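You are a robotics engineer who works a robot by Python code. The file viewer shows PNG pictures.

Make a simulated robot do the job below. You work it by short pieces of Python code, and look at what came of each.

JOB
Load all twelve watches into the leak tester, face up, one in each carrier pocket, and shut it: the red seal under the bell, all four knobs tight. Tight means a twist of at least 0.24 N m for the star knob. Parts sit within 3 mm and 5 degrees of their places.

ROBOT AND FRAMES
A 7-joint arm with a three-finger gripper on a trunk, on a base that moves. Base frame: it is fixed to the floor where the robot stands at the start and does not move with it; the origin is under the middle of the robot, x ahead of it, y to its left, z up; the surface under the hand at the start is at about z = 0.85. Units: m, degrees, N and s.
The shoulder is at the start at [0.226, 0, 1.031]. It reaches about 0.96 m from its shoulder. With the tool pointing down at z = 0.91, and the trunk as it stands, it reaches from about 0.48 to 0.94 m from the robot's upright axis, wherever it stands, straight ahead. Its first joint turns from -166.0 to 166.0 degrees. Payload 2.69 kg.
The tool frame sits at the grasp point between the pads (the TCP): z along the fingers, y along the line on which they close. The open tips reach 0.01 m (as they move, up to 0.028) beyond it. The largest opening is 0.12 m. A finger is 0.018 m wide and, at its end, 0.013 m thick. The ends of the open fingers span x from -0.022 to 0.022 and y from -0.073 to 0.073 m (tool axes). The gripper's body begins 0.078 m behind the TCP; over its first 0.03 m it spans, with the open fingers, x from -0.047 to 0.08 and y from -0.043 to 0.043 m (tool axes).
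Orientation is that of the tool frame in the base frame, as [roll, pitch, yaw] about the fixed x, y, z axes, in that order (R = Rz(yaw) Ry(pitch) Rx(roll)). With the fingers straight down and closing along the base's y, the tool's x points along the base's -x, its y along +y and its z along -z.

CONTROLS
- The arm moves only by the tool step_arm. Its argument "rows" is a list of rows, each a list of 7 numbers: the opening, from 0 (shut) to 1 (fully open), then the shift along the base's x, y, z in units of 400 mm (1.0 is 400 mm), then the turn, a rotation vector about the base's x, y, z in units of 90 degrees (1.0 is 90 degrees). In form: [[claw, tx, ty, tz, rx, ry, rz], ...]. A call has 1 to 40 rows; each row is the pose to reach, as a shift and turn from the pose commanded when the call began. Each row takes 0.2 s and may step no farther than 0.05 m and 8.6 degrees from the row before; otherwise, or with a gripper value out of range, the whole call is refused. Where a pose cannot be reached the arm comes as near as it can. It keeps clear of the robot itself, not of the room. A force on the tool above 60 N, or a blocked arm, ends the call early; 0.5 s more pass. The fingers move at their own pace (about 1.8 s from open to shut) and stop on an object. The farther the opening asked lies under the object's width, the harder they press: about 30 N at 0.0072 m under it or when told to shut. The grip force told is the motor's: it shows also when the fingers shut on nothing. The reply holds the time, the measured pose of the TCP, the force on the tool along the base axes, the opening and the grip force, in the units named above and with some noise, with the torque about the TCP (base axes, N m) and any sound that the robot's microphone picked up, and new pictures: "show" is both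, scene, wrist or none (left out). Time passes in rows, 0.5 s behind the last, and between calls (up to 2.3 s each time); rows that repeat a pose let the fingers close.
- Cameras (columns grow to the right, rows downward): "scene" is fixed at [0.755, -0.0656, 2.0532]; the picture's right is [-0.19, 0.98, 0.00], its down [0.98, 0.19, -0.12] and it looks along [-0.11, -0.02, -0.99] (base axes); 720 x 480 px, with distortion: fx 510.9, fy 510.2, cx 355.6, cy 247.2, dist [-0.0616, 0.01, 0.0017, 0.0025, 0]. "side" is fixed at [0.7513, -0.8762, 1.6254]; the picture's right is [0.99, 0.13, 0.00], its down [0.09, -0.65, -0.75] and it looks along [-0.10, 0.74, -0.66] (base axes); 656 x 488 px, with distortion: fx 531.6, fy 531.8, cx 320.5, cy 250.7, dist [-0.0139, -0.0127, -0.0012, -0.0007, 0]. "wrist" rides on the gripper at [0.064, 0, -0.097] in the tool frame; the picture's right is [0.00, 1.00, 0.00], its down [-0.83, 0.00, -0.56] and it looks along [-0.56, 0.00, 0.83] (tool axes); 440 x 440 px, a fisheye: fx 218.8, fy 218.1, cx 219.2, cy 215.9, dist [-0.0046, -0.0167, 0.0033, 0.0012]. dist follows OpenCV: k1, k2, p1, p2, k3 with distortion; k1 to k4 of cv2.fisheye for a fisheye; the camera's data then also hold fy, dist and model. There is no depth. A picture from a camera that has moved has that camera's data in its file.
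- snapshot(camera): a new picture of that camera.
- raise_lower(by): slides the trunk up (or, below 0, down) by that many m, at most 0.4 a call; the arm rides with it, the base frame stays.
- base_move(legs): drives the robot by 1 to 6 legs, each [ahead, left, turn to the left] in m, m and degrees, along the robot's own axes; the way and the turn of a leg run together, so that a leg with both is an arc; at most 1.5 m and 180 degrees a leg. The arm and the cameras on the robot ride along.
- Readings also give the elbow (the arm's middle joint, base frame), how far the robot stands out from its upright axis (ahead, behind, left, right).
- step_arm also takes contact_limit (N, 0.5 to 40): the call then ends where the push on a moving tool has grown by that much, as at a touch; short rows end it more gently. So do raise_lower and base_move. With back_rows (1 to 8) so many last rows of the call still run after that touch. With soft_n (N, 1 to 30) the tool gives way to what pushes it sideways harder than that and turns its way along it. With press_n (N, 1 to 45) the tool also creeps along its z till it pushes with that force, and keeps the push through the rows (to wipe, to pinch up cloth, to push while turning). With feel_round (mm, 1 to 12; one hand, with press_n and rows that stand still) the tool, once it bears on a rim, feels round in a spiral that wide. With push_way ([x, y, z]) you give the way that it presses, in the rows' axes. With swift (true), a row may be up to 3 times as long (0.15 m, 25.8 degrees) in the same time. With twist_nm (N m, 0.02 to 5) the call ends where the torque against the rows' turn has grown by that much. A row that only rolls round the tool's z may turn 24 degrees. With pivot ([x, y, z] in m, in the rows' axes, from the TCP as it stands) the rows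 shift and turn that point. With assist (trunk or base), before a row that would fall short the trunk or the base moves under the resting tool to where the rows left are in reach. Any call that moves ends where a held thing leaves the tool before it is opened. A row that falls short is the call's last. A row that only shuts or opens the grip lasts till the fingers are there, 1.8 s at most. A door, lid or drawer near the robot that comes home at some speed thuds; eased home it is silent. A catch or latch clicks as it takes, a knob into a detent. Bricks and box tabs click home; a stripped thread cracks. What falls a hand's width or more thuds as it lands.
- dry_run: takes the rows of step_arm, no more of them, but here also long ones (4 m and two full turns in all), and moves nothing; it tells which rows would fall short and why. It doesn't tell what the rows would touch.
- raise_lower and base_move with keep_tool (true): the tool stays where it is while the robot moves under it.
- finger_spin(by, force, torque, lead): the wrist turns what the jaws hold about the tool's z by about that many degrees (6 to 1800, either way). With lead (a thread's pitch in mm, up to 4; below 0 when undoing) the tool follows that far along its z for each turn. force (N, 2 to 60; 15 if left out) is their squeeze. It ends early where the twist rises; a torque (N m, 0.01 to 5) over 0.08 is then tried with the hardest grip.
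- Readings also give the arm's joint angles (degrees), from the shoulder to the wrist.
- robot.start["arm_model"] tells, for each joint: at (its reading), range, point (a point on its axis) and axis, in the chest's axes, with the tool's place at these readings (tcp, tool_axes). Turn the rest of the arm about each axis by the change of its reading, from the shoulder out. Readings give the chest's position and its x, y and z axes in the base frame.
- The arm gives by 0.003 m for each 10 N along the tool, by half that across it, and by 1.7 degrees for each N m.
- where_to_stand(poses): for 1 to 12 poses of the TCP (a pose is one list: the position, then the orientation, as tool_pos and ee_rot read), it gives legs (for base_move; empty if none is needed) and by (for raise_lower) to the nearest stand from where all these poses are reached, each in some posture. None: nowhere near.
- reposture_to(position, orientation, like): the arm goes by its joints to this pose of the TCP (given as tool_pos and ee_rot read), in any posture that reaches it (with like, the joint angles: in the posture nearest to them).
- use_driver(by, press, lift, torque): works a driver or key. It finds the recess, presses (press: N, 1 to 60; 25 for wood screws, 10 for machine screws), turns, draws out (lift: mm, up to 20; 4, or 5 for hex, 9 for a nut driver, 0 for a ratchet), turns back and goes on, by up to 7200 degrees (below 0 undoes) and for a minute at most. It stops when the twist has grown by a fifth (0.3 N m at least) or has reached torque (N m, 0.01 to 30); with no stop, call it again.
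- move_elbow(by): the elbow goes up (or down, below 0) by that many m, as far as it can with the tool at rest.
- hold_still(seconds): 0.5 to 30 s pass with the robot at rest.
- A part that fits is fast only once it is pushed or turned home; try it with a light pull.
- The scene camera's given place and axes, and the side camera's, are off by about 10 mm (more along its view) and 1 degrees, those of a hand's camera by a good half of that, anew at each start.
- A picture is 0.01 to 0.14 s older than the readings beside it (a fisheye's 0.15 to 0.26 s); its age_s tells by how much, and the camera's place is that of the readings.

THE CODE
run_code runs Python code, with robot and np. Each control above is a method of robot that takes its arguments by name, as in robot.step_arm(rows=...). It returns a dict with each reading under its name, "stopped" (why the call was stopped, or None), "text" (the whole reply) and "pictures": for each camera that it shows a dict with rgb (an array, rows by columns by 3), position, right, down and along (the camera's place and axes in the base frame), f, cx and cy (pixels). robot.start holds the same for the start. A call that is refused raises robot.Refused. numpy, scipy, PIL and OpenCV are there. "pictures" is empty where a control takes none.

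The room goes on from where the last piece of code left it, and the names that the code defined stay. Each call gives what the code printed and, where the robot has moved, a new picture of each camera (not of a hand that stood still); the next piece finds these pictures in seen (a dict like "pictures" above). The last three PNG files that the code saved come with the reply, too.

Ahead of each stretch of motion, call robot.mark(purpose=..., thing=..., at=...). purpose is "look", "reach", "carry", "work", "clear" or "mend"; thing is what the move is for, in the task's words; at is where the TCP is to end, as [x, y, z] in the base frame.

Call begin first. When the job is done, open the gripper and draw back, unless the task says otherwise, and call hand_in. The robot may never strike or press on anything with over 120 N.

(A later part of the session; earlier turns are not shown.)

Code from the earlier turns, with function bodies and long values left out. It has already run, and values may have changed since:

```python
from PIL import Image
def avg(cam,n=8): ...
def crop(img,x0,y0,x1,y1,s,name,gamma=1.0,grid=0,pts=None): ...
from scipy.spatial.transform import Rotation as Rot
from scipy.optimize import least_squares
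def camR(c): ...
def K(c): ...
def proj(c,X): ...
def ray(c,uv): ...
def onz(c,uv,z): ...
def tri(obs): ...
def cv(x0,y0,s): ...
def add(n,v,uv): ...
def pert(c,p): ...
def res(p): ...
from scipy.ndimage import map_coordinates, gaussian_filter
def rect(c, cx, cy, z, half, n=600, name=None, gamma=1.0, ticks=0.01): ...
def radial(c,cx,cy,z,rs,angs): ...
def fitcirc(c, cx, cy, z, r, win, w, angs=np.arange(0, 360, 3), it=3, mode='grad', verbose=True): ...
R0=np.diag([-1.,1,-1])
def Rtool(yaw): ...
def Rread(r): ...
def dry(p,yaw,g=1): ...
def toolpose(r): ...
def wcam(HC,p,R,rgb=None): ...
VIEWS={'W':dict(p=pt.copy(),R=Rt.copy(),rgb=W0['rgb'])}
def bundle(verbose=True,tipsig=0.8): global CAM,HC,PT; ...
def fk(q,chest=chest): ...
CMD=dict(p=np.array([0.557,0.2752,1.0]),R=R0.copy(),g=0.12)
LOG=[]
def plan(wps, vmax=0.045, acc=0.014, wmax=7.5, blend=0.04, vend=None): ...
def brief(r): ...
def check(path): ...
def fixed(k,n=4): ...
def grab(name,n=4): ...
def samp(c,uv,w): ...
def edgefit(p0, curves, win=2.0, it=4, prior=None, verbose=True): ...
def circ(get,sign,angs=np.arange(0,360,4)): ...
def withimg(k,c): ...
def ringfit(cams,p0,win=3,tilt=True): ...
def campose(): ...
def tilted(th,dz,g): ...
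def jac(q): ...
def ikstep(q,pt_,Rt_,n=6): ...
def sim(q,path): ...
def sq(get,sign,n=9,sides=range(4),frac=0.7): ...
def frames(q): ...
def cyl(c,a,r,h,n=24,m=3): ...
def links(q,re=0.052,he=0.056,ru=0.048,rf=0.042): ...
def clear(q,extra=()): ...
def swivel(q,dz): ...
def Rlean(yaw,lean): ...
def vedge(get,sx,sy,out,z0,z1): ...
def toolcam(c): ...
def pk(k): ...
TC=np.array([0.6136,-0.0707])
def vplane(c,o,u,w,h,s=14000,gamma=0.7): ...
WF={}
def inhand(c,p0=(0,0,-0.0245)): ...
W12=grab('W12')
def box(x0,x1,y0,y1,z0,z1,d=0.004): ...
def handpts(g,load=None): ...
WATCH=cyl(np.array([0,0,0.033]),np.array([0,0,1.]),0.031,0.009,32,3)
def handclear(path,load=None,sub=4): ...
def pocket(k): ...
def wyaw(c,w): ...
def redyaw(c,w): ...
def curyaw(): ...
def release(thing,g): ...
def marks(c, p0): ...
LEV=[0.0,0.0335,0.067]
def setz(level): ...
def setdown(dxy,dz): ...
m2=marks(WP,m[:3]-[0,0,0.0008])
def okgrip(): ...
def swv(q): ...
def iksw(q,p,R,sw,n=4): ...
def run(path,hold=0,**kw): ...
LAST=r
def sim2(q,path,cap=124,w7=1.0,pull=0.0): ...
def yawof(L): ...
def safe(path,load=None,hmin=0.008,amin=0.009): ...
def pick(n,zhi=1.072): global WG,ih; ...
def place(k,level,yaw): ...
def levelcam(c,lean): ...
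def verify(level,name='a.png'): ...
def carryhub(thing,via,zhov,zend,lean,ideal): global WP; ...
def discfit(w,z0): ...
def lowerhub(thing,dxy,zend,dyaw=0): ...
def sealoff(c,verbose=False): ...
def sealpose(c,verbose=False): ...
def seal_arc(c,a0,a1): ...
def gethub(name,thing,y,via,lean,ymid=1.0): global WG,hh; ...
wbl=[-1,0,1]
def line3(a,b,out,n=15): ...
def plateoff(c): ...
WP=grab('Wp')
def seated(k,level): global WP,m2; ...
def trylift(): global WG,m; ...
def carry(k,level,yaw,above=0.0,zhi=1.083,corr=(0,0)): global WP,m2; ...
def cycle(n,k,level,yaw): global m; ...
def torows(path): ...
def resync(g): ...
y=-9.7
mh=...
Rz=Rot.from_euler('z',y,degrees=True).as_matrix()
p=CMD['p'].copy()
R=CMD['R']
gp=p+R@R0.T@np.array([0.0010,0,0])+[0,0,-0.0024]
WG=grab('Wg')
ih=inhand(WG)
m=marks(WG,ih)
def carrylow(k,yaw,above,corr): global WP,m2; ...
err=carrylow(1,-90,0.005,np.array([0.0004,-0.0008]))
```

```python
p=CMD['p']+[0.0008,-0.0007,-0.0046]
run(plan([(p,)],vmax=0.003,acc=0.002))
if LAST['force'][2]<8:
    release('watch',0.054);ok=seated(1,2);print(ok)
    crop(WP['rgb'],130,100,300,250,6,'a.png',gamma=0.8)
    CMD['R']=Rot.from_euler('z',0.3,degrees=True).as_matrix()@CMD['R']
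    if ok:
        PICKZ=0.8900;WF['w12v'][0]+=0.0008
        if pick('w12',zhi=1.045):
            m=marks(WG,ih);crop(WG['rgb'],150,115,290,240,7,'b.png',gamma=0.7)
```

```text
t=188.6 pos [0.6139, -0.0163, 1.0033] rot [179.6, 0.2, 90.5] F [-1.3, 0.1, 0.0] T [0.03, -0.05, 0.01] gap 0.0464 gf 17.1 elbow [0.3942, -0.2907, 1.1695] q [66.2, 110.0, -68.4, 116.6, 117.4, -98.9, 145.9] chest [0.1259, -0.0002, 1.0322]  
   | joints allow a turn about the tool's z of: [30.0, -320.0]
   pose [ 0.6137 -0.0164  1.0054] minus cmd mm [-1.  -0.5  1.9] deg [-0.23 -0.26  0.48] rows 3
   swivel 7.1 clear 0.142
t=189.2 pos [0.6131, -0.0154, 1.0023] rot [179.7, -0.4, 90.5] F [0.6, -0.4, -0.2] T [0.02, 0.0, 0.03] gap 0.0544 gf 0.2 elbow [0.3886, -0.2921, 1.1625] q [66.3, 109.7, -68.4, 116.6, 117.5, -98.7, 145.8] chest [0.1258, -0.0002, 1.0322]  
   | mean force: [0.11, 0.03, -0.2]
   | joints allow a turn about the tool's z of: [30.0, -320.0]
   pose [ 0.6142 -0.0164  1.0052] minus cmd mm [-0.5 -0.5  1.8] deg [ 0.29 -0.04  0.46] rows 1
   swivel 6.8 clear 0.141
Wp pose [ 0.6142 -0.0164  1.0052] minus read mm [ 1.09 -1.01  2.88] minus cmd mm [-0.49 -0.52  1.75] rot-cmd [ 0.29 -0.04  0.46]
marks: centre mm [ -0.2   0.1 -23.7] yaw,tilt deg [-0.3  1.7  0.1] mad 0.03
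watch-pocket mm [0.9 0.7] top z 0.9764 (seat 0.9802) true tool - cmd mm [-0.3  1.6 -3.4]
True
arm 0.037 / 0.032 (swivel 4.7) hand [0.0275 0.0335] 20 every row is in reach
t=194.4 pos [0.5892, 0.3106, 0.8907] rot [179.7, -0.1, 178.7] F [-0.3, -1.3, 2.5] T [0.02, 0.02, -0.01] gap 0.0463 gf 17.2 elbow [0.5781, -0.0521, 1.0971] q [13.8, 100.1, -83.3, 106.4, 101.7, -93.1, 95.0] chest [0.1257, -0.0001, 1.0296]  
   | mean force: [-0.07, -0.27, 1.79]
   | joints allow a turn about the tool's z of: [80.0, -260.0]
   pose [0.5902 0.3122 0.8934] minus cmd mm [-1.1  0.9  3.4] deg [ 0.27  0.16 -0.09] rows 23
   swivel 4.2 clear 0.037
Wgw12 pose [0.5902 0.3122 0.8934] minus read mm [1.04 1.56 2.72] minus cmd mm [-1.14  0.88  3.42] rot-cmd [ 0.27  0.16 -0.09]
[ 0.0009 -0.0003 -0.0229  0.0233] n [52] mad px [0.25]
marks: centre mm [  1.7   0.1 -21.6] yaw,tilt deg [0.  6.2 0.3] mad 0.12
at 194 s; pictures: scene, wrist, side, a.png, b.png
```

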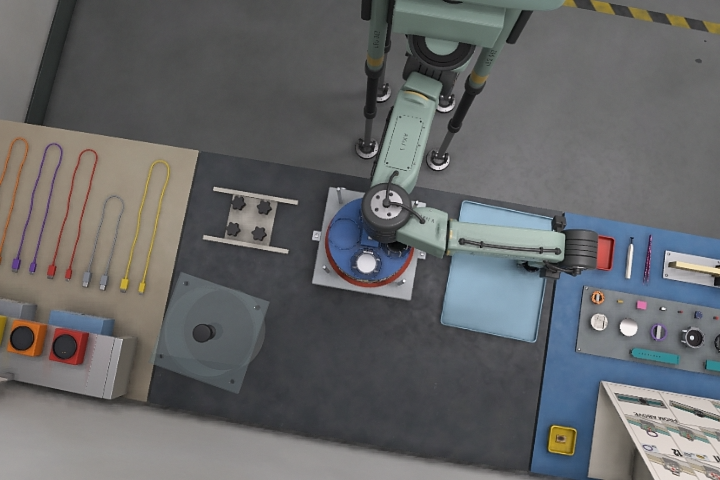

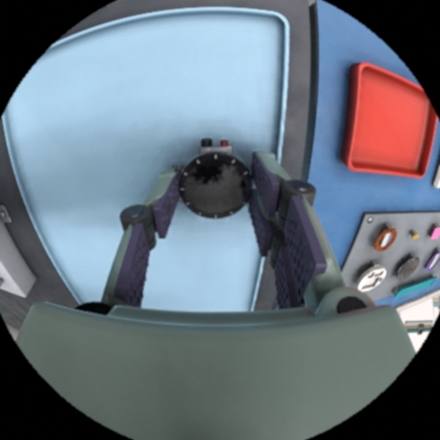

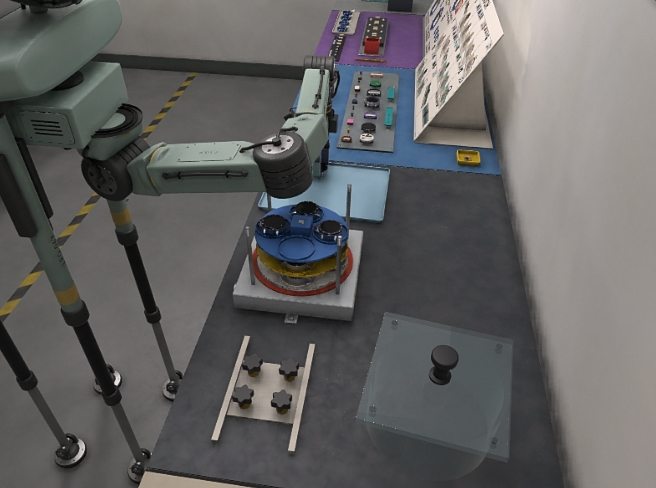

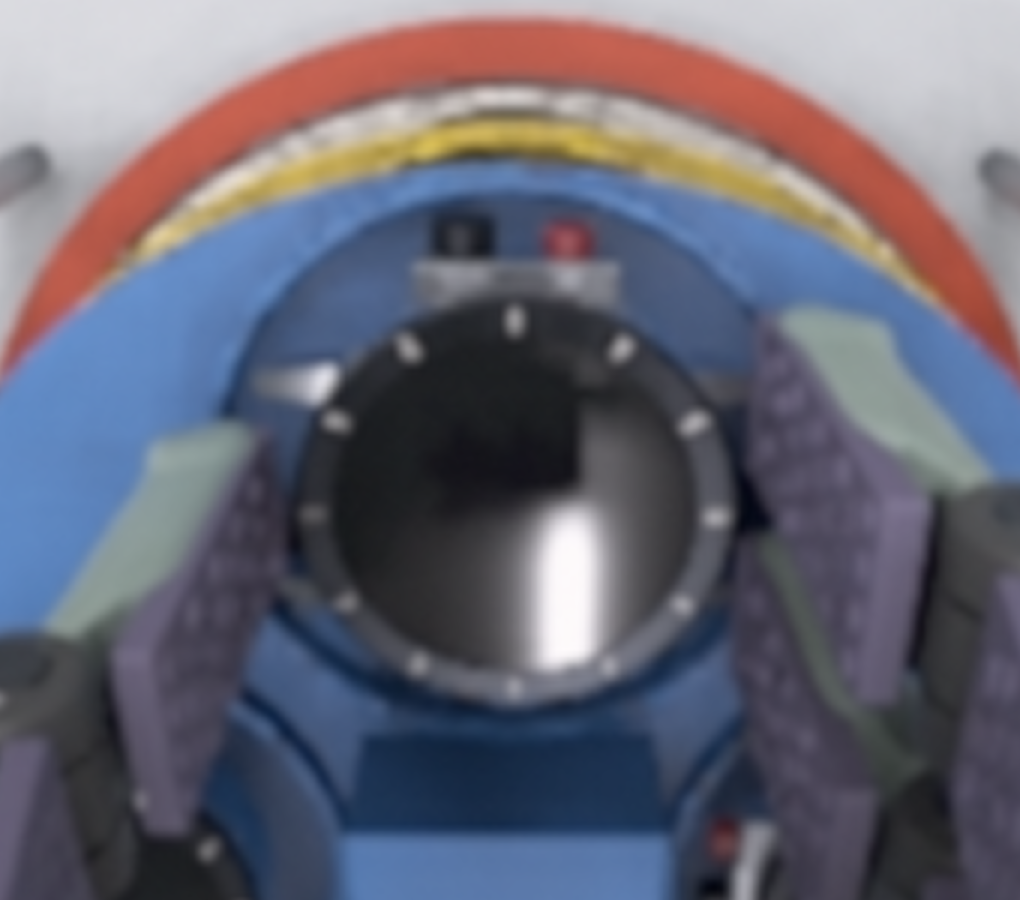

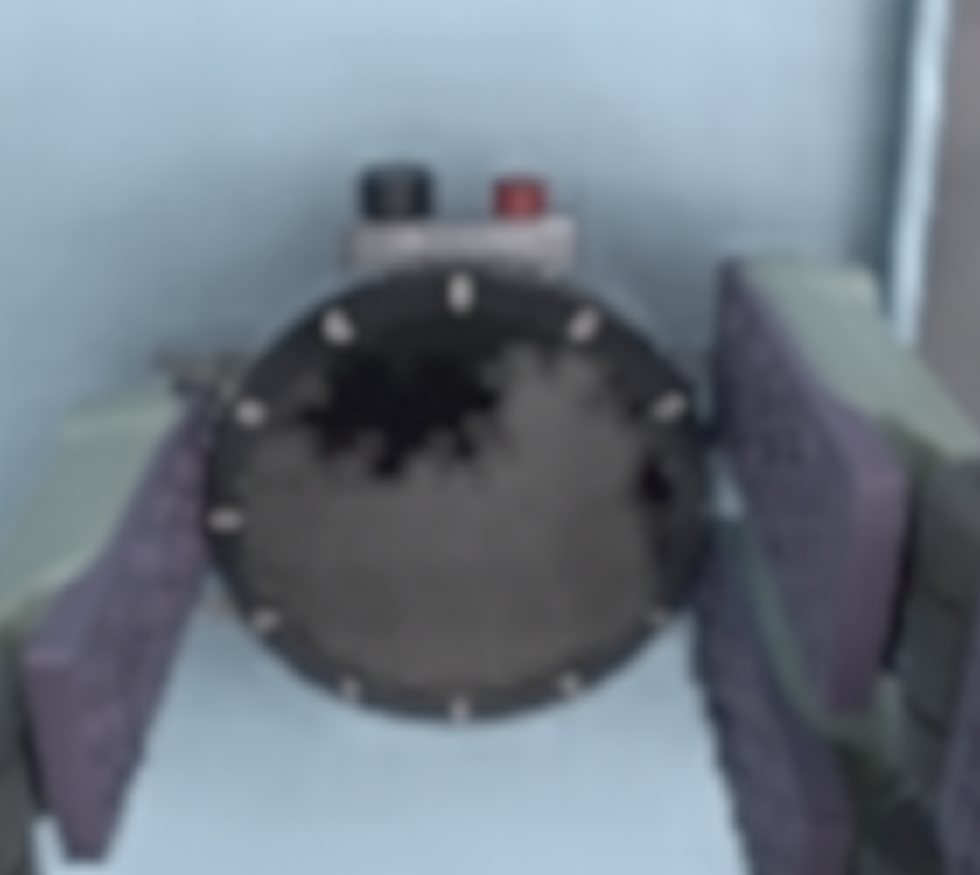

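```python
def marks(c,p0):
    T=toolcam(c);g=np.asarray(c['rgb'],np.float32).mean(2);a=np.radians(np.arange(12)*30.);q=np.r_[p0[:2],p0[2]+0.0008,0,0,0]
    def X(q): return q[:3]+0.0212*np.c_[np.cos(a+q[3]),np.sin(a+q[3]),q[4]*np.cos(a)+q[5]*np.sin(a)]
    hp=gaussian_filter(g,0.6)-gaussian_filter(g,1.8)
    for it in range(3):
        U=[];S_=[]
        for u in proj(T,X(q)):
            yy,xx=np.mgrid[-2:2.1:0.125,-2:2.1:0.125];v=map_coordinates(hp,[u[1]+yy,u[0]+xx],order=3);v=v*np.exp(-(xx**2+yy**2)/30);i=np.unravel_index(v.argmax(),v.shape)
            U.append(u+[xx[i],yy[i]]);S_.append(v.max())
        ok=np.array(S_)>0.35*np.percentile(S_,75);U=np.array(U)
        s=least_squares(lambda q:np.r_[(proj(T,X(q))-U)[ok].ravel(),q[4:]*10],q,loss='cauchy',f_scale=0.25,x_scale=[.001]*3+[.02]*3);q=s.x
    print('marks: centre mm',np.round(q[:3]*1000,1),'yaw,tilt deg',np.round(np.degrees(q[3:]),1),'n',ok.sum(),'mad',round(np.median(np.abs(s.fun)),2));return q
m=marks(WG,ih);marks(W12,[-0.0004,0,-0.0241])
if np.abs(np.degrees(m[4:])).max()<3.5:
    err=carrylow(3,-90,0.005,np.array([0.0006,-0.0012]));print(err)
```

```text
marks: centre mm [  1.6   0.1 -23. ] yaw,tilt deg [ 0.  -0.3 -1. ] n 7 mad 0.11
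marks: centre mm [  0.    0.1 -24.2] yaw,tilt deg [ 0.1 -0.1 -1.2] n 10 mad 0.12
arm 0.030 / 0.152 (swivel -2.2) hand [0.0314 0.0114] 27 every row is in reach
t=200.3 pos [0.6122, -0.1251, 1.0073] rot [179.8, -0.2, 90.2] F [-0.2, -0.2, -1.4] T [-0.02, 0.0, 0.02] gap 0.0459 gf 17.3 elbow [0.3279, -0.3271, 1.1476] q [78.5, 106.6, -67.6, 112.7, 114.6, -102.8, 130.3] chest [0.1255, 0.0005, 1.0313]  
   | mean force: [0.51, -0.01, -0.81]
   | joints allow a turn about the tool's z of: [40.0, -300.0]
   pose [ 0.6128 -0.127   1.0118] minus cmd mm [-1.3 -0.7  3.4] deg [ 0.08 -0.12  0.18] rows 29
   swivel 2.3 clear 0.153
Wp pose [ 0.6128 -0.127   1.0118] minus read mm [ 0.6  -1.87  4.52] minus cmd mm [-1.27 -0.72  3.42] rot-cmd [ 0.08 -0.12  0.18]
marks: centre mm [  1.2   0.2 -23.7] yaw,tilt deg [ 3.3 -0.7 -0.6] n 9 mad 0.08
disc off mm [-0.2 -4.8  2.6] watch-pocket mm [-0.4  3.4] top z 0.9855
[-0.0004  0.0034  0.0053]
at 200 s; pictures: scene, wrist, side, b.png
```

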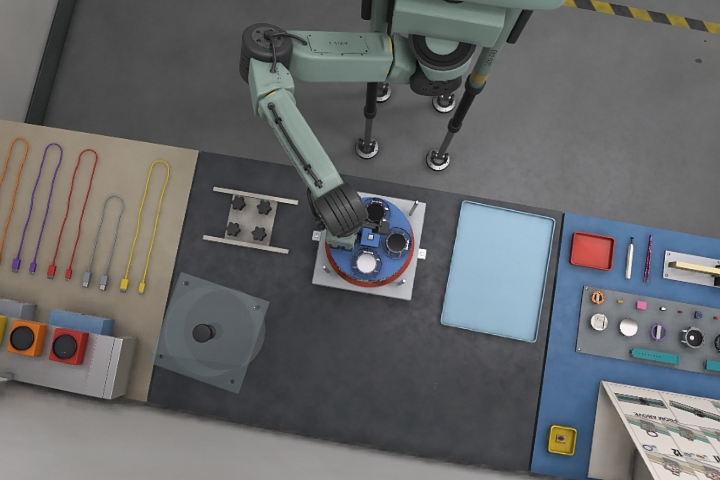

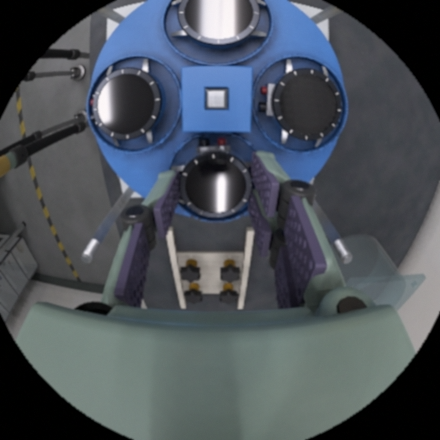

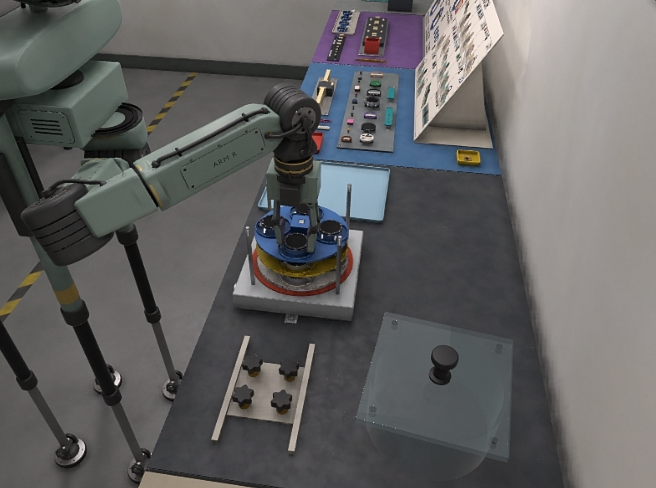

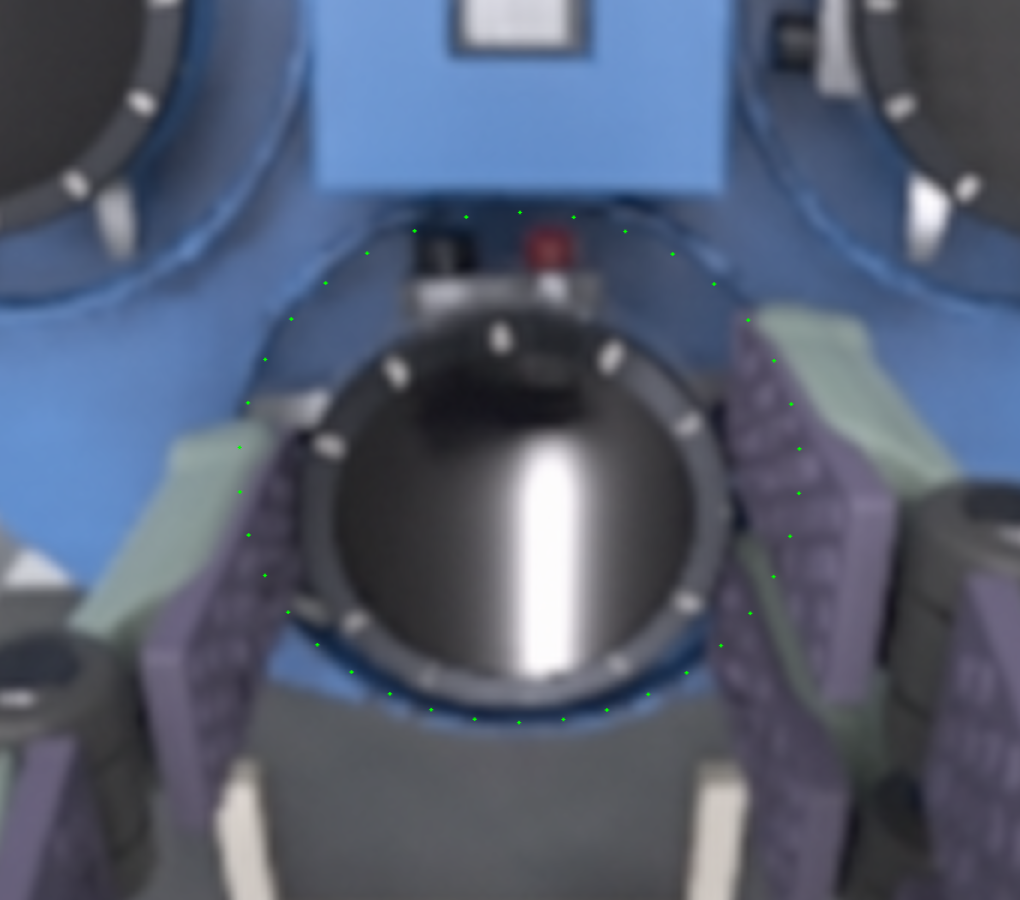

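```python
pc,Rc=campose();wc=pc+Rc@R0.T@m2[:3];t=pocket(3)
f=edgefit([t[0],t[1]-0.003,0.9735,0.0335],[(WP,circ(lambda p:p,1,np.r_[25:70:3,112:160:3,235:305:3]),[0.5,1,1],'peak')],win=3,prior=lambda q:[(q[3]-0.0335)*1e5]);print('watch - rim mm',(wc-f[:3])*1000)
f2=edgefit([t[0],t[1]-0.003,0.9735,0.0328],[(WP,circ(lambda p:p,1,np.r_[25:70:3,112:160:3,235:305:3]),[0.5,1,1],'grad')],win=3,prior=lambda q:[(q[3]-0.0328)*1e5]);print('watch - rim inner mm',(wc-f2[:3])*1000)
hb=edgefit([TC[0],TC[1]-0.003,0.991,0.0191,0],[(WP,sq(lambda p:p,-1,frac=0.6),[0.5,1,1],'grad')],win=3,prior=lambda q:[(q[3]-0.0191)*1e5]);print('watch - (hub-56) mm',(wc[:2]-hb[:2]+[0,0.056])*1000,np.degrees(hb[4]))
D=fixed('D',6);fd=edgefit([t[0],t[1],0.9845,0.0233],[(D,circ(lambda p:p,1,np.r_[45:135:5,225:315:5]),[0,0.5,1],'grad')],win=1.5,prior=lambda q:[(q[3]-0.0233)*1e5,(q[2]-0.9835)*1e5])
a=np.radians(np.arange(0,360,10));crop(WP['rgb'],130,70,300,250,6,'b.png',gamma=0.7,pts=proj(WP,np.c_[f[0]+0.0335*np.cos(a),f[1]+0.0335*np.sin(a),0*a+f[2]]))
```

```text
[ 0.6132 -0.1275  0.9794  0.0335] n [36] mad px [0.16]
watch - rim mm [-0.181  -0.5763  8.6715]
[ 0.6134 -0.1281  0.9772  0.0328] n [50] mad px [0.11]
watch - rim inner mm [-0.4013  0.0274 10.8972]
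[ 0.6133 -0.0729  0.9884  0.0191  0.0013] n [36] mad px [0.2]
watch - (hub-56) mm [-0.2834  0.7857] 0.07726766197047973
[ 0.6129 -0.1278  0.9835  0.0233] n [35] mad px [0.1]
at 200 s; pictures: b.png
```

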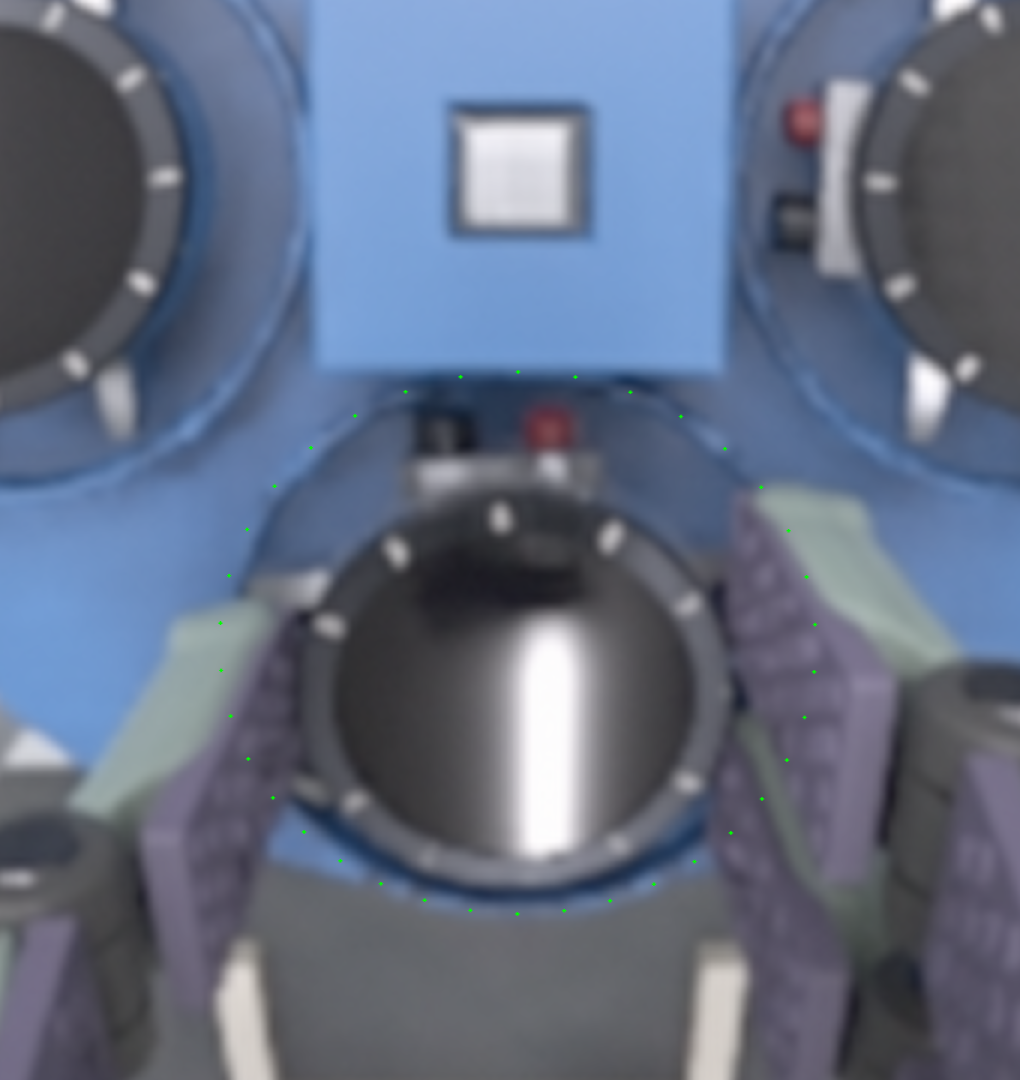

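```python
p=CMD['p']+[0.0005,-0.0002,-0.0050]
run(plan([(p,)],vmax=0.003,acc=0.002))
if LAST['force'][2]<8:
    release('watch',0.054);ok=seated(3,2);print(ok)
    crop(WP['rgb'],70,0,370,250,4,'a.png',gamma=0.8)
```

```text
t=201.3 pos [0.6119, -0.1267, 1.0045] rot [179.9, -0.3, 90.2] F [-1.7, -0.7, 4.1] T [0.09, 0.11, 0.05] gap 0.0459 gf 16.6 elbow [0.3264, -0.3275, 1.1439] q [78.4, 106.2, -68.0, 112.9, 114.2, -102.6, 130.2] chest [0.1252, 0.0005, 1.0315]  
   | joints allow a turn about the tool's z of: [40.0, -300.0]
   pose [ 0.6127 -0.1279  1.0077] minus cmd mm [-1.9 -1.4  4.3] deg [ 0.31 -0.06  0.08] rows 3
   swivel 2.2 clear 0.149
t=202.2 pos [0.6119, -0.1267, 1.0047] rot [179.8, -0.2, 90.2] F [0.0, -0.2, 0.3] T [0.0, 0.03, -0.01] gap 0.0543 gf 0.1 elbow [0.326, -0.3279, 1.1445] q [78.5, 106.2, -67.9, 113.0, 114.2, -102.6, 130.3] chest [0.1255, 0.0005, 1.0313]  
   | mean force: [-0.05, -0.03, -0.05]
   | joints allow a turn about the tool's z of: [40.0, -300.0]
   pose [ 0.613  -0.1278  1.0068] minus cmd mm [-1.5 -1.3  3.4] deg [ 0.13 -0.08  0.09] rows 1
   swivel 2.1 clear 0.150
Wp pose [ 0.613  -0.1278  1.0068] minus read mm [ 1.13 -1.09  2.06] minus cmd mm [-1.55 -1.34  3.36] rot-cmd [ 0.13 -0.08  0.09]
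marks: centre mm [  1.3   0.1 -23.7] yaw,tilt deg [ 3.6 -3.  -0.2] n 10 mad 0.04
watch-pocket mm [-0.1  1.1] top z 0.9819 (seat 0.9802) true tool - cmd mm [-1.2  2.1  2.1]
True
at 202 s; pictures: scene, wrist, side, a.png
```

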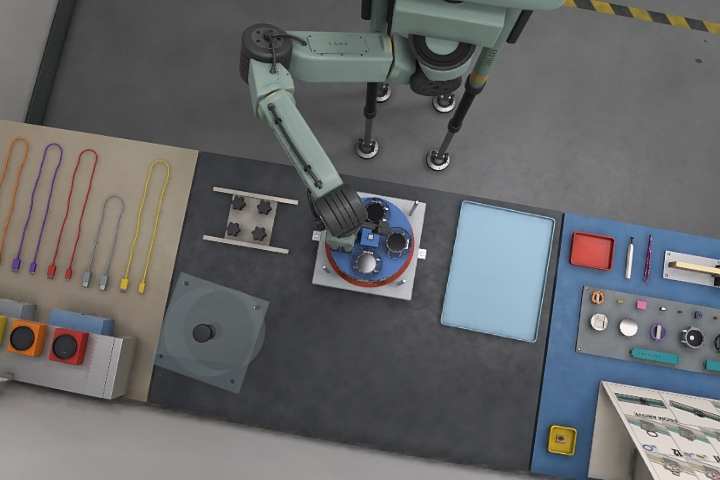

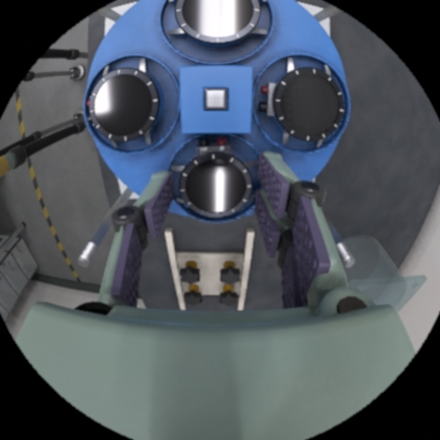

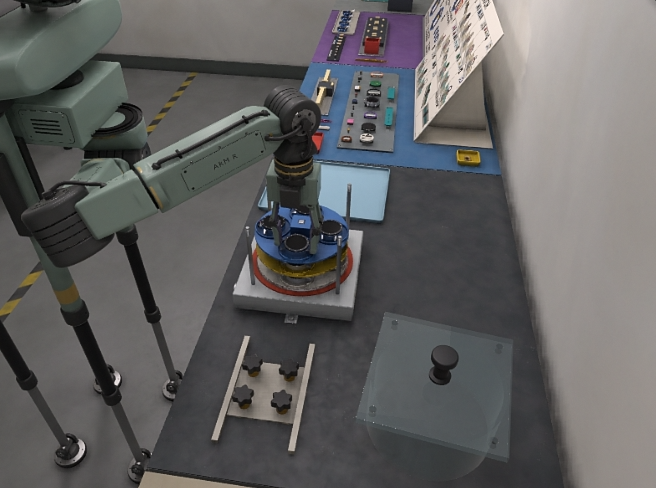

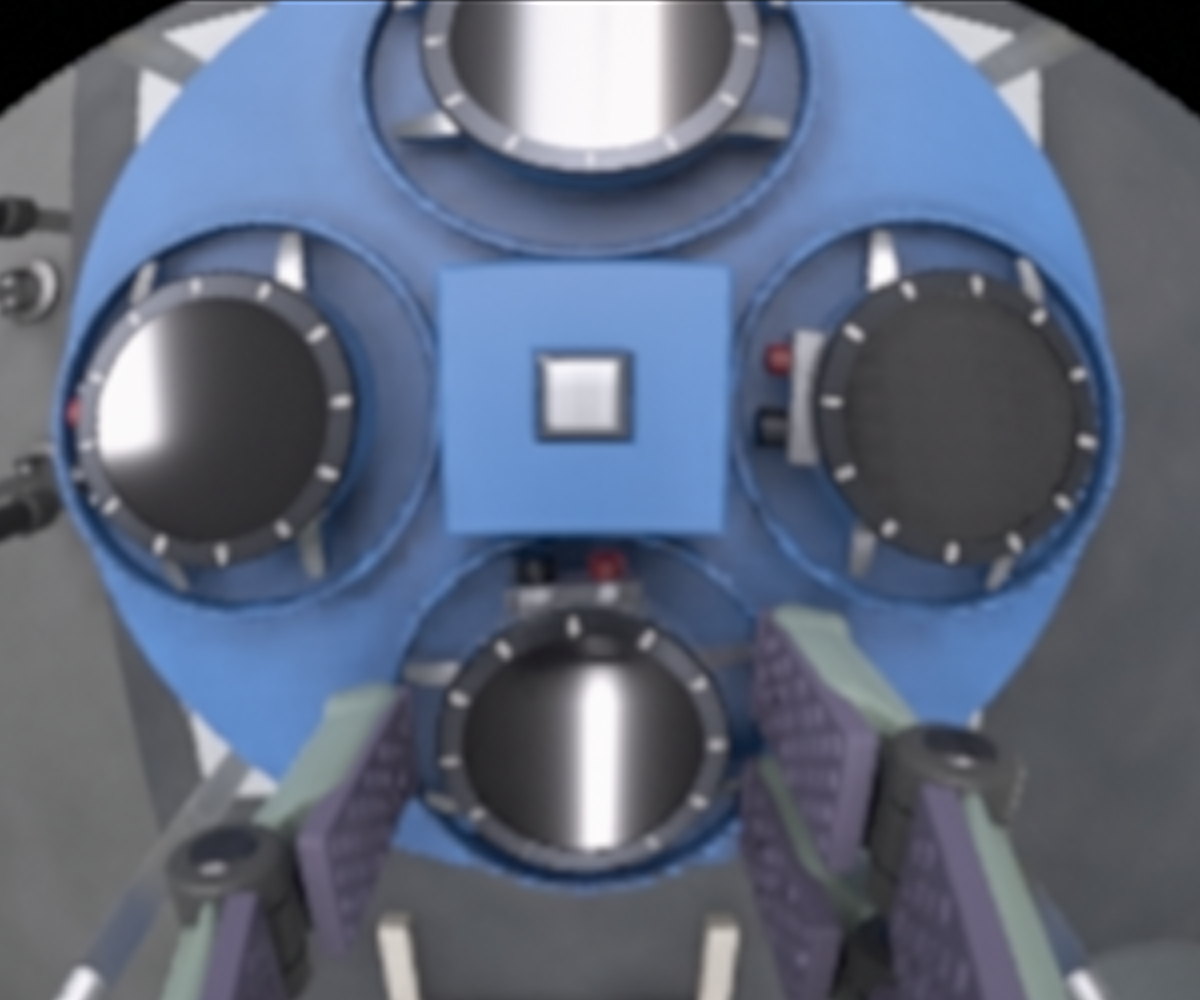

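```python
T=toolcam(WP)
def marksat(c,x,y,z=-0.0235):
    f=edgefit([x,y,z,0.0233],[(toolcam(c),circ(lambda p:p,1,np.arange(0,360,6)),[-0.5,0,1],'grad')],win=4,prior=lambda q:[(q[3]-0.0233)*1e5],verbose=False)
    return marks(c,f)
for x,y in [(-0.0545,-0.056),(-0.0545,0.056),(-0.1105,0),(0.001,0)]: marksat(WP,x,y)
def tcirc(r,sign,angs):
    a=np.radians(np.asarray(angs,float))
    def fn(p):
        e=np.c_[np.cos(a),np.sin(a),p[3]*np.cos(a)+p[4]*np.sin(a)];t=np.c_[-np.sin(a),np.cos(a),0*a];X=p[:3]+r*e;return X,X+sign*1e-4*e,X+1e-4*t
    return fn
S=fixed('S',8);D=fixed('D',8)
f=edgefit([TC[0],TC[1],0.9639,0,0],[(S,tcirc(0.091,-1,np.arange(-40,200,4)),wbl,'grad'),(D,tcirc(0.091,-1,np.arange(0,360,4)),wbl,'grad')],win=2);print('blue tilt deg',np.degrees(f[3:]))
crop(D['rgb'],250,195,355,280,10,'a.png',gamma=0.7)
crop(WP['rgb'],160,115,275,230,9,'b.png',gamma=0.6)
```

```text
marks: centre mm [-54.8 -55.1 -24.3] yaw,tilt deg [ 0.4 -0.3 -1. ] n 12 mad 0.08
marks: centre mm [-54.9  56.3 -25. ] yaw,tilt deg [-0.   0.1 -0.4] n 12 mad 0.06
marks: centre mm [-110.     0.9  -23.5] yaw,tilt deg [ 0.5 -0.3 -0. ] n 7 mad 0.06
marks: centre mm [  1.3   0.1 -23.6] yaw,tilt deg [ 3.6 -3.2 -0.1] n 10 mad 0.06
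[ 0.6132 -0.0712  0.9633 -0.0078  0.0206] n [57, 71] mad px [0.2, 0.19]
blue tilt deg [-0.4475  1.1799]
at 202 s; pictures: a.png, b.png
```

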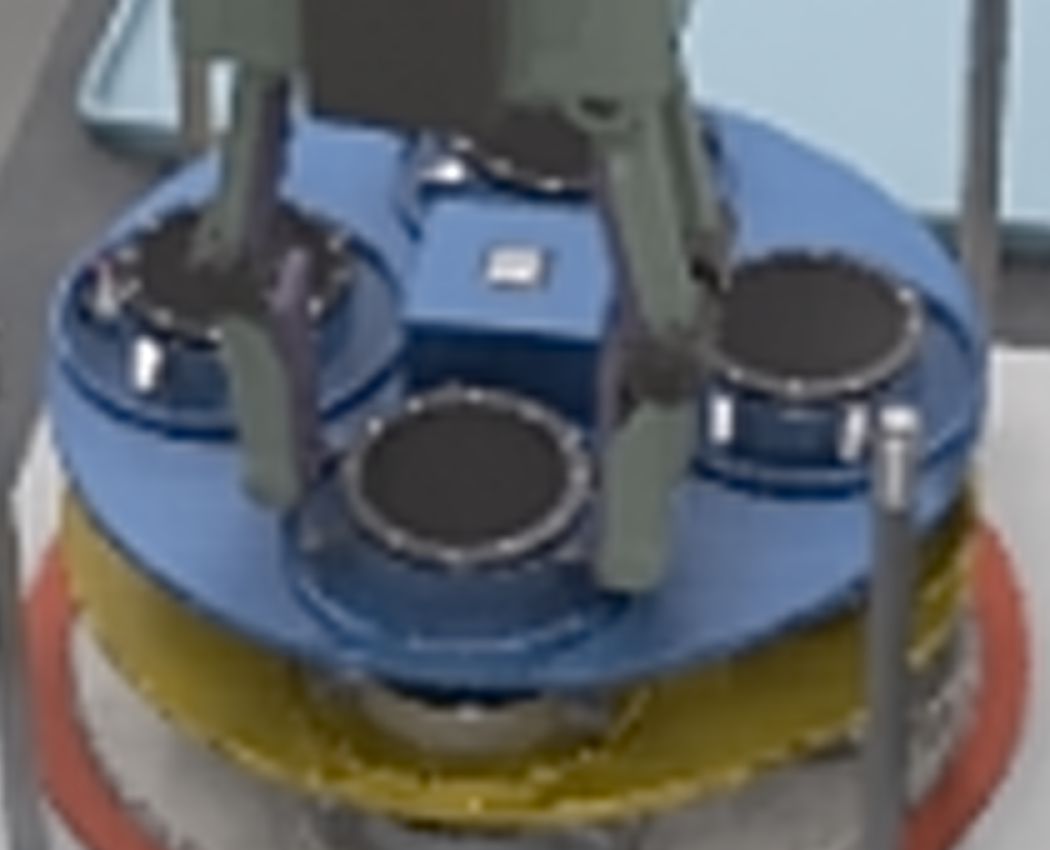

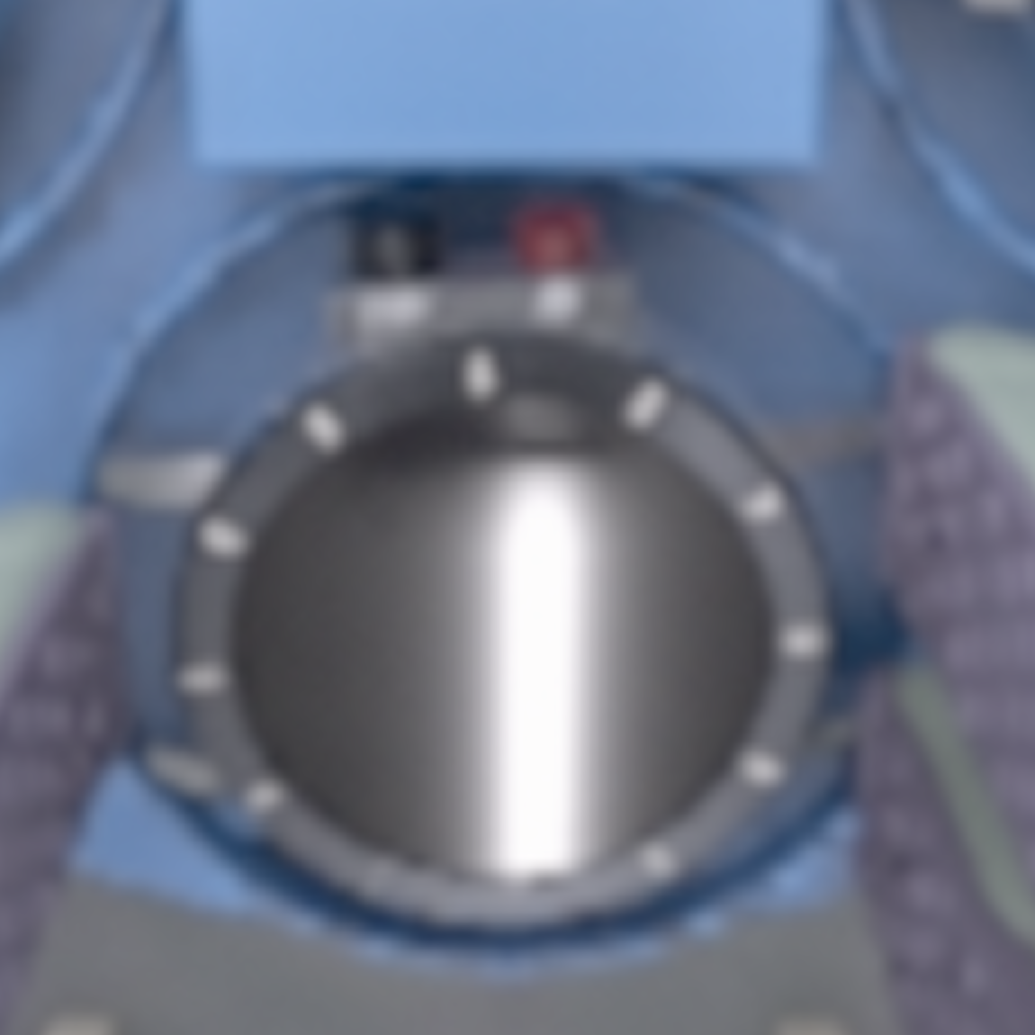

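```python
WP=grab('Wp2',8)
m2=marksat(WP,0.001,0)
for xy in [(-0.0548,-0.0551),(-0.0549,0.0563),(-0.110,0.0009)]: marksat(WP,*xy)
T=toolcam(WP);u=proj(T,np.array([m2[:3]]))[0];print(u)
crop(WP['rgb'],int(u[0])-80,int(u[1])-80,int(u[0])+80,int(u[1])+80,6,'a.png')
Image.fromarray(np.asarray(WP['rgb']).astype(np.uint8)).resize((880,880),Image.LANCZOS).save('b.png')
S=fixed('S',8);D=fixed('D',8)
Image.fromarray(np.hstack([np.asarray(S['rgb']).astype(np.uint8),np.asarray(D['rgb']).astype(np.uint8)[:480]])).save('c.png')
```

```text
Wp2 pose [ 0.613  -0.1278  1.0068] minus read mm [ 1.13 -1.09  2.06] minus cmd mm [-1.55 -1.34  3.36] rot-cmd [ 0.13 -0.08  0.09]
marks: centre mm [  1.3   0.1 -23.6] yaw,tilt deg [ 3.6 -3.2 -0.2] n 10 mad 0.06
marks: centre mm [-54.8 -55.1 -24.2] yaw,tilt deg [ 0.5 -0.2 -0.9] n 12 mad 0.08
marks: centre mm [-54.9  56.3 -25.1] yaw,tilt deg [-0.   0.1 -0.2] n 12 mad 0.06
marks: centre mm [-110.     0.9  -23.6] yaw,tilt deg [ 0.4 -0.2  0. ] n 7 mad 0.06
[215.2948 187.4411]
at 202 s; pictures: a.png, b.png, c.png
```

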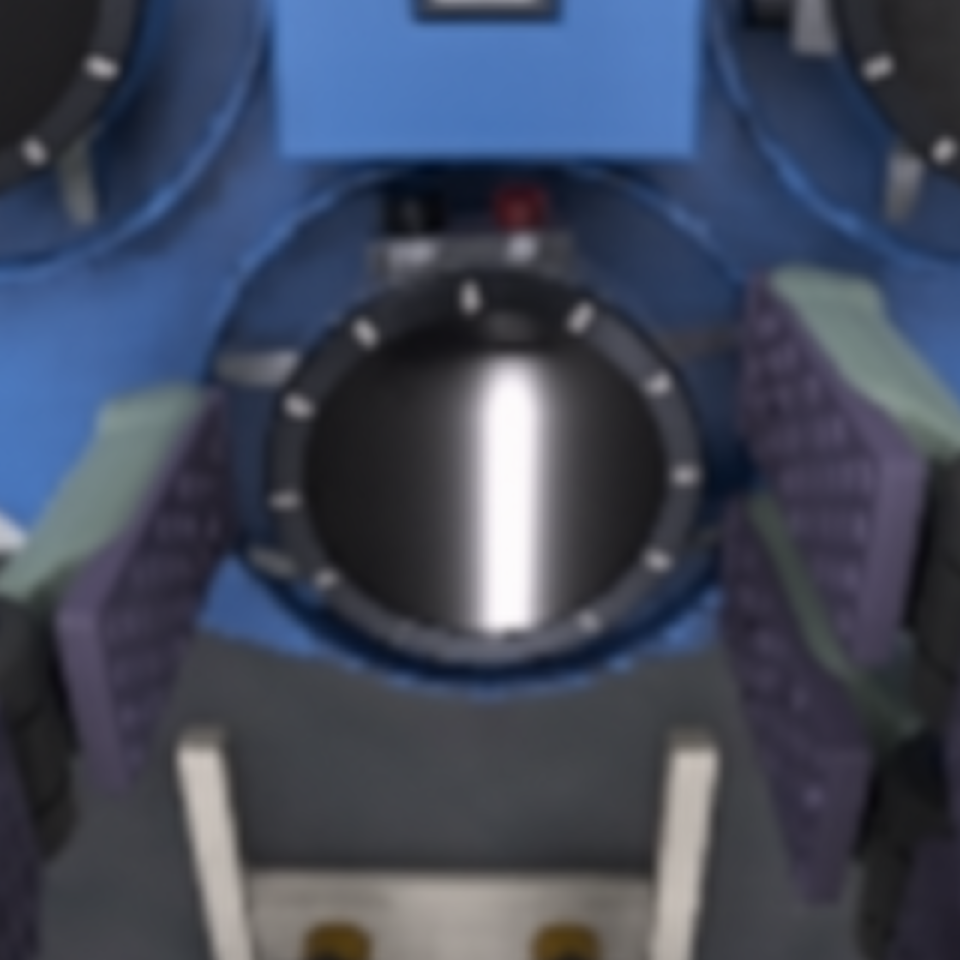

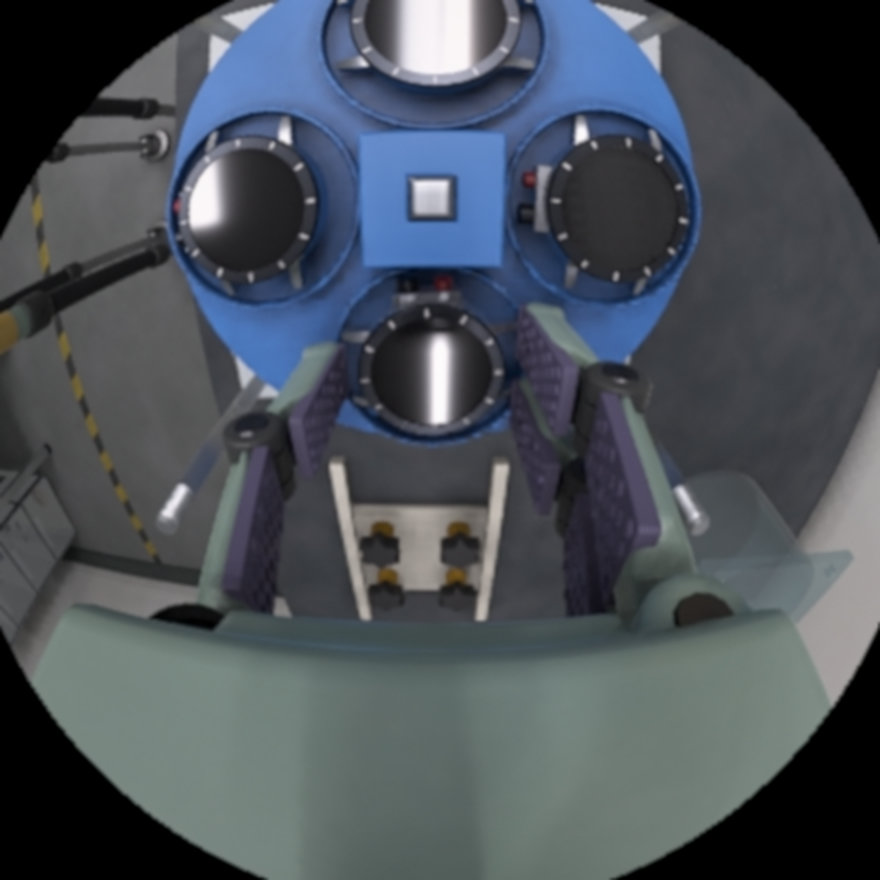

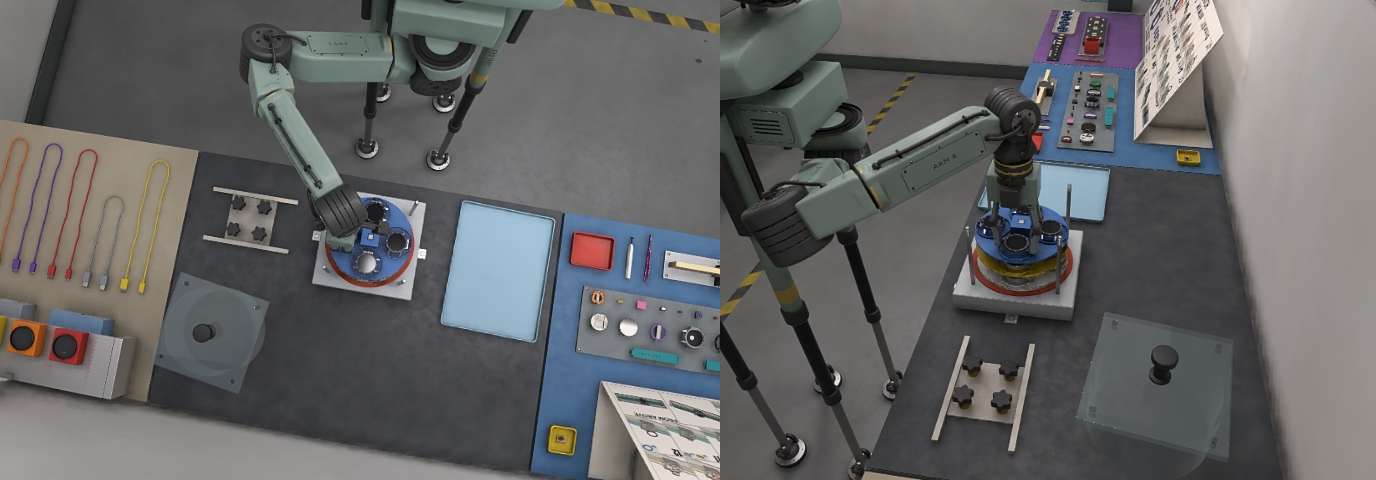

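```python
r=robot.snapshot(camera='wrist');print({k:v for k,v in r.items() if k!='pictures'})
print(LAST['text'])
T=toolcam(WP)
ims=[]
for z in (-0.0236,-0.028,-0.031):
    ims.append(rect(T,0.001,0.0005,z,0.042,600,None))
Image.fromarray(np.hstack(ims)).save('a.png')
ims=[rect(T,-0.0548,-0.0551,-0.028,0.042,600,None),rect(T,-0.0549,0.0563,-0.028,0.042,600,None),rect(T,-0.11,0.0009,-0.028,0.042,600,None)]
Image.fromarray(np.hstack(ims)).save('b.png')
for l in LOG[-6:]: print(str(l)[:600])
```

```text
{'stopped': None, 'text': 'taken', 'taken': ''}
clock: 202.2
tool_pos: [0.6119, -0.1267, 1.0047]
ee_rot: [179.8, -0.2, 90.2]
force: [0.0, -0.2, 0.3]
mean force: [-0.05, -0.03, -0.05]
torque: [0.0, 0.03, -0.01]
finger_gap: 0.0543
grasp_force: 0.1
joint angles: [78.5, 106.2, -67.9, 113.0, 114.2, -102.6, 130.3]
elbow: [0.326, -0.3279, 1.1445]
joints allow a turn about the tool's z of: [40.0, -300.0]
trunk travel left (down, up): [-0.609, 0.004]
robot x, y, heading: [-0.0013, -0.0004, 0.1]
stands out: [0.663, 0.306, 0.306, 0.402]
chest position: [0.1255, 0.0005, 1.0313]
chest axes: [[1.0, 0.0, 0.0], [0.0, 1.0, 0.0], [0.0, 0.0, 1.0]]
{'stopped': None, 'text': "clock: 188.6\ntool_pos: [0.6139, -0.0163, 1.0033]\nee_rot: [179.6, 0.2, 90.5]\nforce: [-1.3, 0.1, 0.0]\ntorque: [0.03, -0.05, 0.01]\nfinger_gap: 0.0464\ngrasp_force: 17.1\njoint angles: [66.2, 110.0, -68.4, 116.6, 117.4, -98.9, 145.9]\nelbow: [0.3942, -0.2907, 1.1695]\njoints allow a turn about the tool's z of: [30.0, -320.0]\ntrunk travel left (down, up): [-0.608, 0.005]\nrobot x, y, heading: [-0.0013, -0.0004, 0.1]\nstands out: [0.663, 0.306, 0.306, 0.363]\nchest position: [0.1259, -0.0002, 1.0322]\nchest axes: [[1.0, 0.0, -0.0001], [0.0, 1.0, 0.0], [0.0001, 0.0, 1
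{'stopped': None, 'text': "clock: 189.2\ntool_pos: [0.6131, -0.0154, 1.0023]\nee_rot: [179.7, -0.4, 90.5]\nforce: [0.6, -0.4, -0.2]\nmean force: [0.11, 0.03, -0.2]\ntorque: [0.02, 0.0, 0.03]\nfinger_gap: 0.0544\ngrasp_force: 0.2\njoint angles: [66.3, 109.7, -68.4, 116.6, 117.5, -98.7, 145.8]\nelbow: [0.3886, -0.2921, 1.1625]\njoints allow a turn about the tool's z of: [30.0, -320.0]\ntrunk travel left (down, up): [-0.608, 0.005]\nrobot x, y, heading: [-0.0013, -0.0004, 0.1]\nstands out: [0.663, 0.306, 0.306, 0.364]\nchest position: [0.1258, -0.0002, 1.0322]\nchest axes: [[1.0, 0.0, 0.0], [0.0,
{'stopped': None, 'text': "clock: 194.4\ntool_pos: [0.5892, 0.3106, 0.8907]\nee_rot: [179.7, -0.1, 178.7]\nforce: [-0.3, -1.3, 2.5]\nmean force: [-0.07, -0.27, 1.79]\ntorque: [0.02, 0.02, -0.01]\nfinger_gap: 0.0463\ngrasp_force: 17.2\njoint angles: [13.8, 100.1, -83.3, 106.4, 101.7, -93.1, 95.0]\nelbow: [0.5781, -0.0521, 1.0971]\njoints allow a turn about the tool's z of: [80.0, -260.0]\ntrunk travel left (down, up): [-0.608, 0.005]\nrobot x, y, heading: [-0.0013, -0.0004, 0.1]\nstands out: [0.659, 0.306, 0.354, 0.306]\nchest position: [0.1257, -0.0001, 1.0296]\nchest axes: [[1.0, 0.0, 0.0001]
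{'stopped': None, 'text': "clock: 200.3\ntool_pos: [0.6122, -0.1251, 1.0073]\nee_rot: [179.8, -0.2, 90.2]\nforce: [-0.2, -0.2, -1.4]\nmean force: [0.51, -0.01, -0.81]\ntorque: [-0.02, 0.0, 0.02]\nfinger_gap: 0.0459\ngrasp_force: 17.3\njoint angles: [78.5, 106.6, -67.6, 112.7, 114.6, -102.8, 130.3]\nelbow: [0.3279, -0.3271, 1.1476]\njoints allow a turn about the tool's z of: [40.0, -300.0]\ntrunk travel left (down, up): [-0.608, 0.005]\nrobot x, y, heading: [-0.0013, -0.0004, 0.1]\nstands out: [0.663, 0.306, 0.306, 0.401]\nchest position: [0.1255, 0.0005, 1.0313]\nchest axes: [[1.0, 0.0, 0.0], 
{'stopped': None, 'text': "clock: 201.3\ntool_pos: [0.6119, -0.1267, 1.0045]\nee_rot: [179.9, -0.3, 90.2]\nforce: [-1.7, -0.7, 4.1]\ntorque: [0.09, 0.11, 0.05]\nfinger_gap: 0.0459\ngrasp_force: 16.6\njoint angles: [78.4, 106.2, -68.0, 112.9, 114.2, -102.6, 130.2]\nelbow: [0.3264, -0.3275, 1.1439]\njoints allow a turn about the tool's z of: [40.0, -300.0]\ntrunk travel left (down, up): [-0.608, 0.005]\nrobot x, y, heading: [-0.0013, -0.0004, 0.1]\nstands out: [0.663, 0.306, 0.306, 0.402]\nchest position: [0.1252, 0.0005, 1.0315]\nchest axes: [[1.0, 0.0, 0.0004], [0.0, 1.0, 0.0], [-0.0004, 0.0, 
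{'stopped': None, 'text': "clock: 202.2\ntool_pos: [0.6119, -0.1267, 1.0047]\nee_rot: [179.8, -0.2, 90.2]\nforce: [0.0, -0.2, 0.3]\nmean force: [-0.05, -0.03, -0.05]\ntorque: [0.0, 0.03, -0.01]\nfinger_gap: 0.0543\ngrasp_force: 0.1\njoint angles: [78.5, 106.2, -67.9, 113.0, 114.2, -102.6, 130.3]\nelbow: [0.326, -0.3279, 1.1445]\njoints allow a turn about the tool's z of: [40.0, -300.0]\ntrunk travel left (down, up): [-0.609, 0.004]\nrobot x, y, heading: [-0.0013, -0.0004, 0.1]\nstands out: [0.663, 0.306, 0.306, 0.402]\nchest position: [0.1255, 0.0005, 1.0313]\nchest axes: [[1.0, 0.0, 0.0], [0.
at 202 s; pictures: a.png, b.png
```

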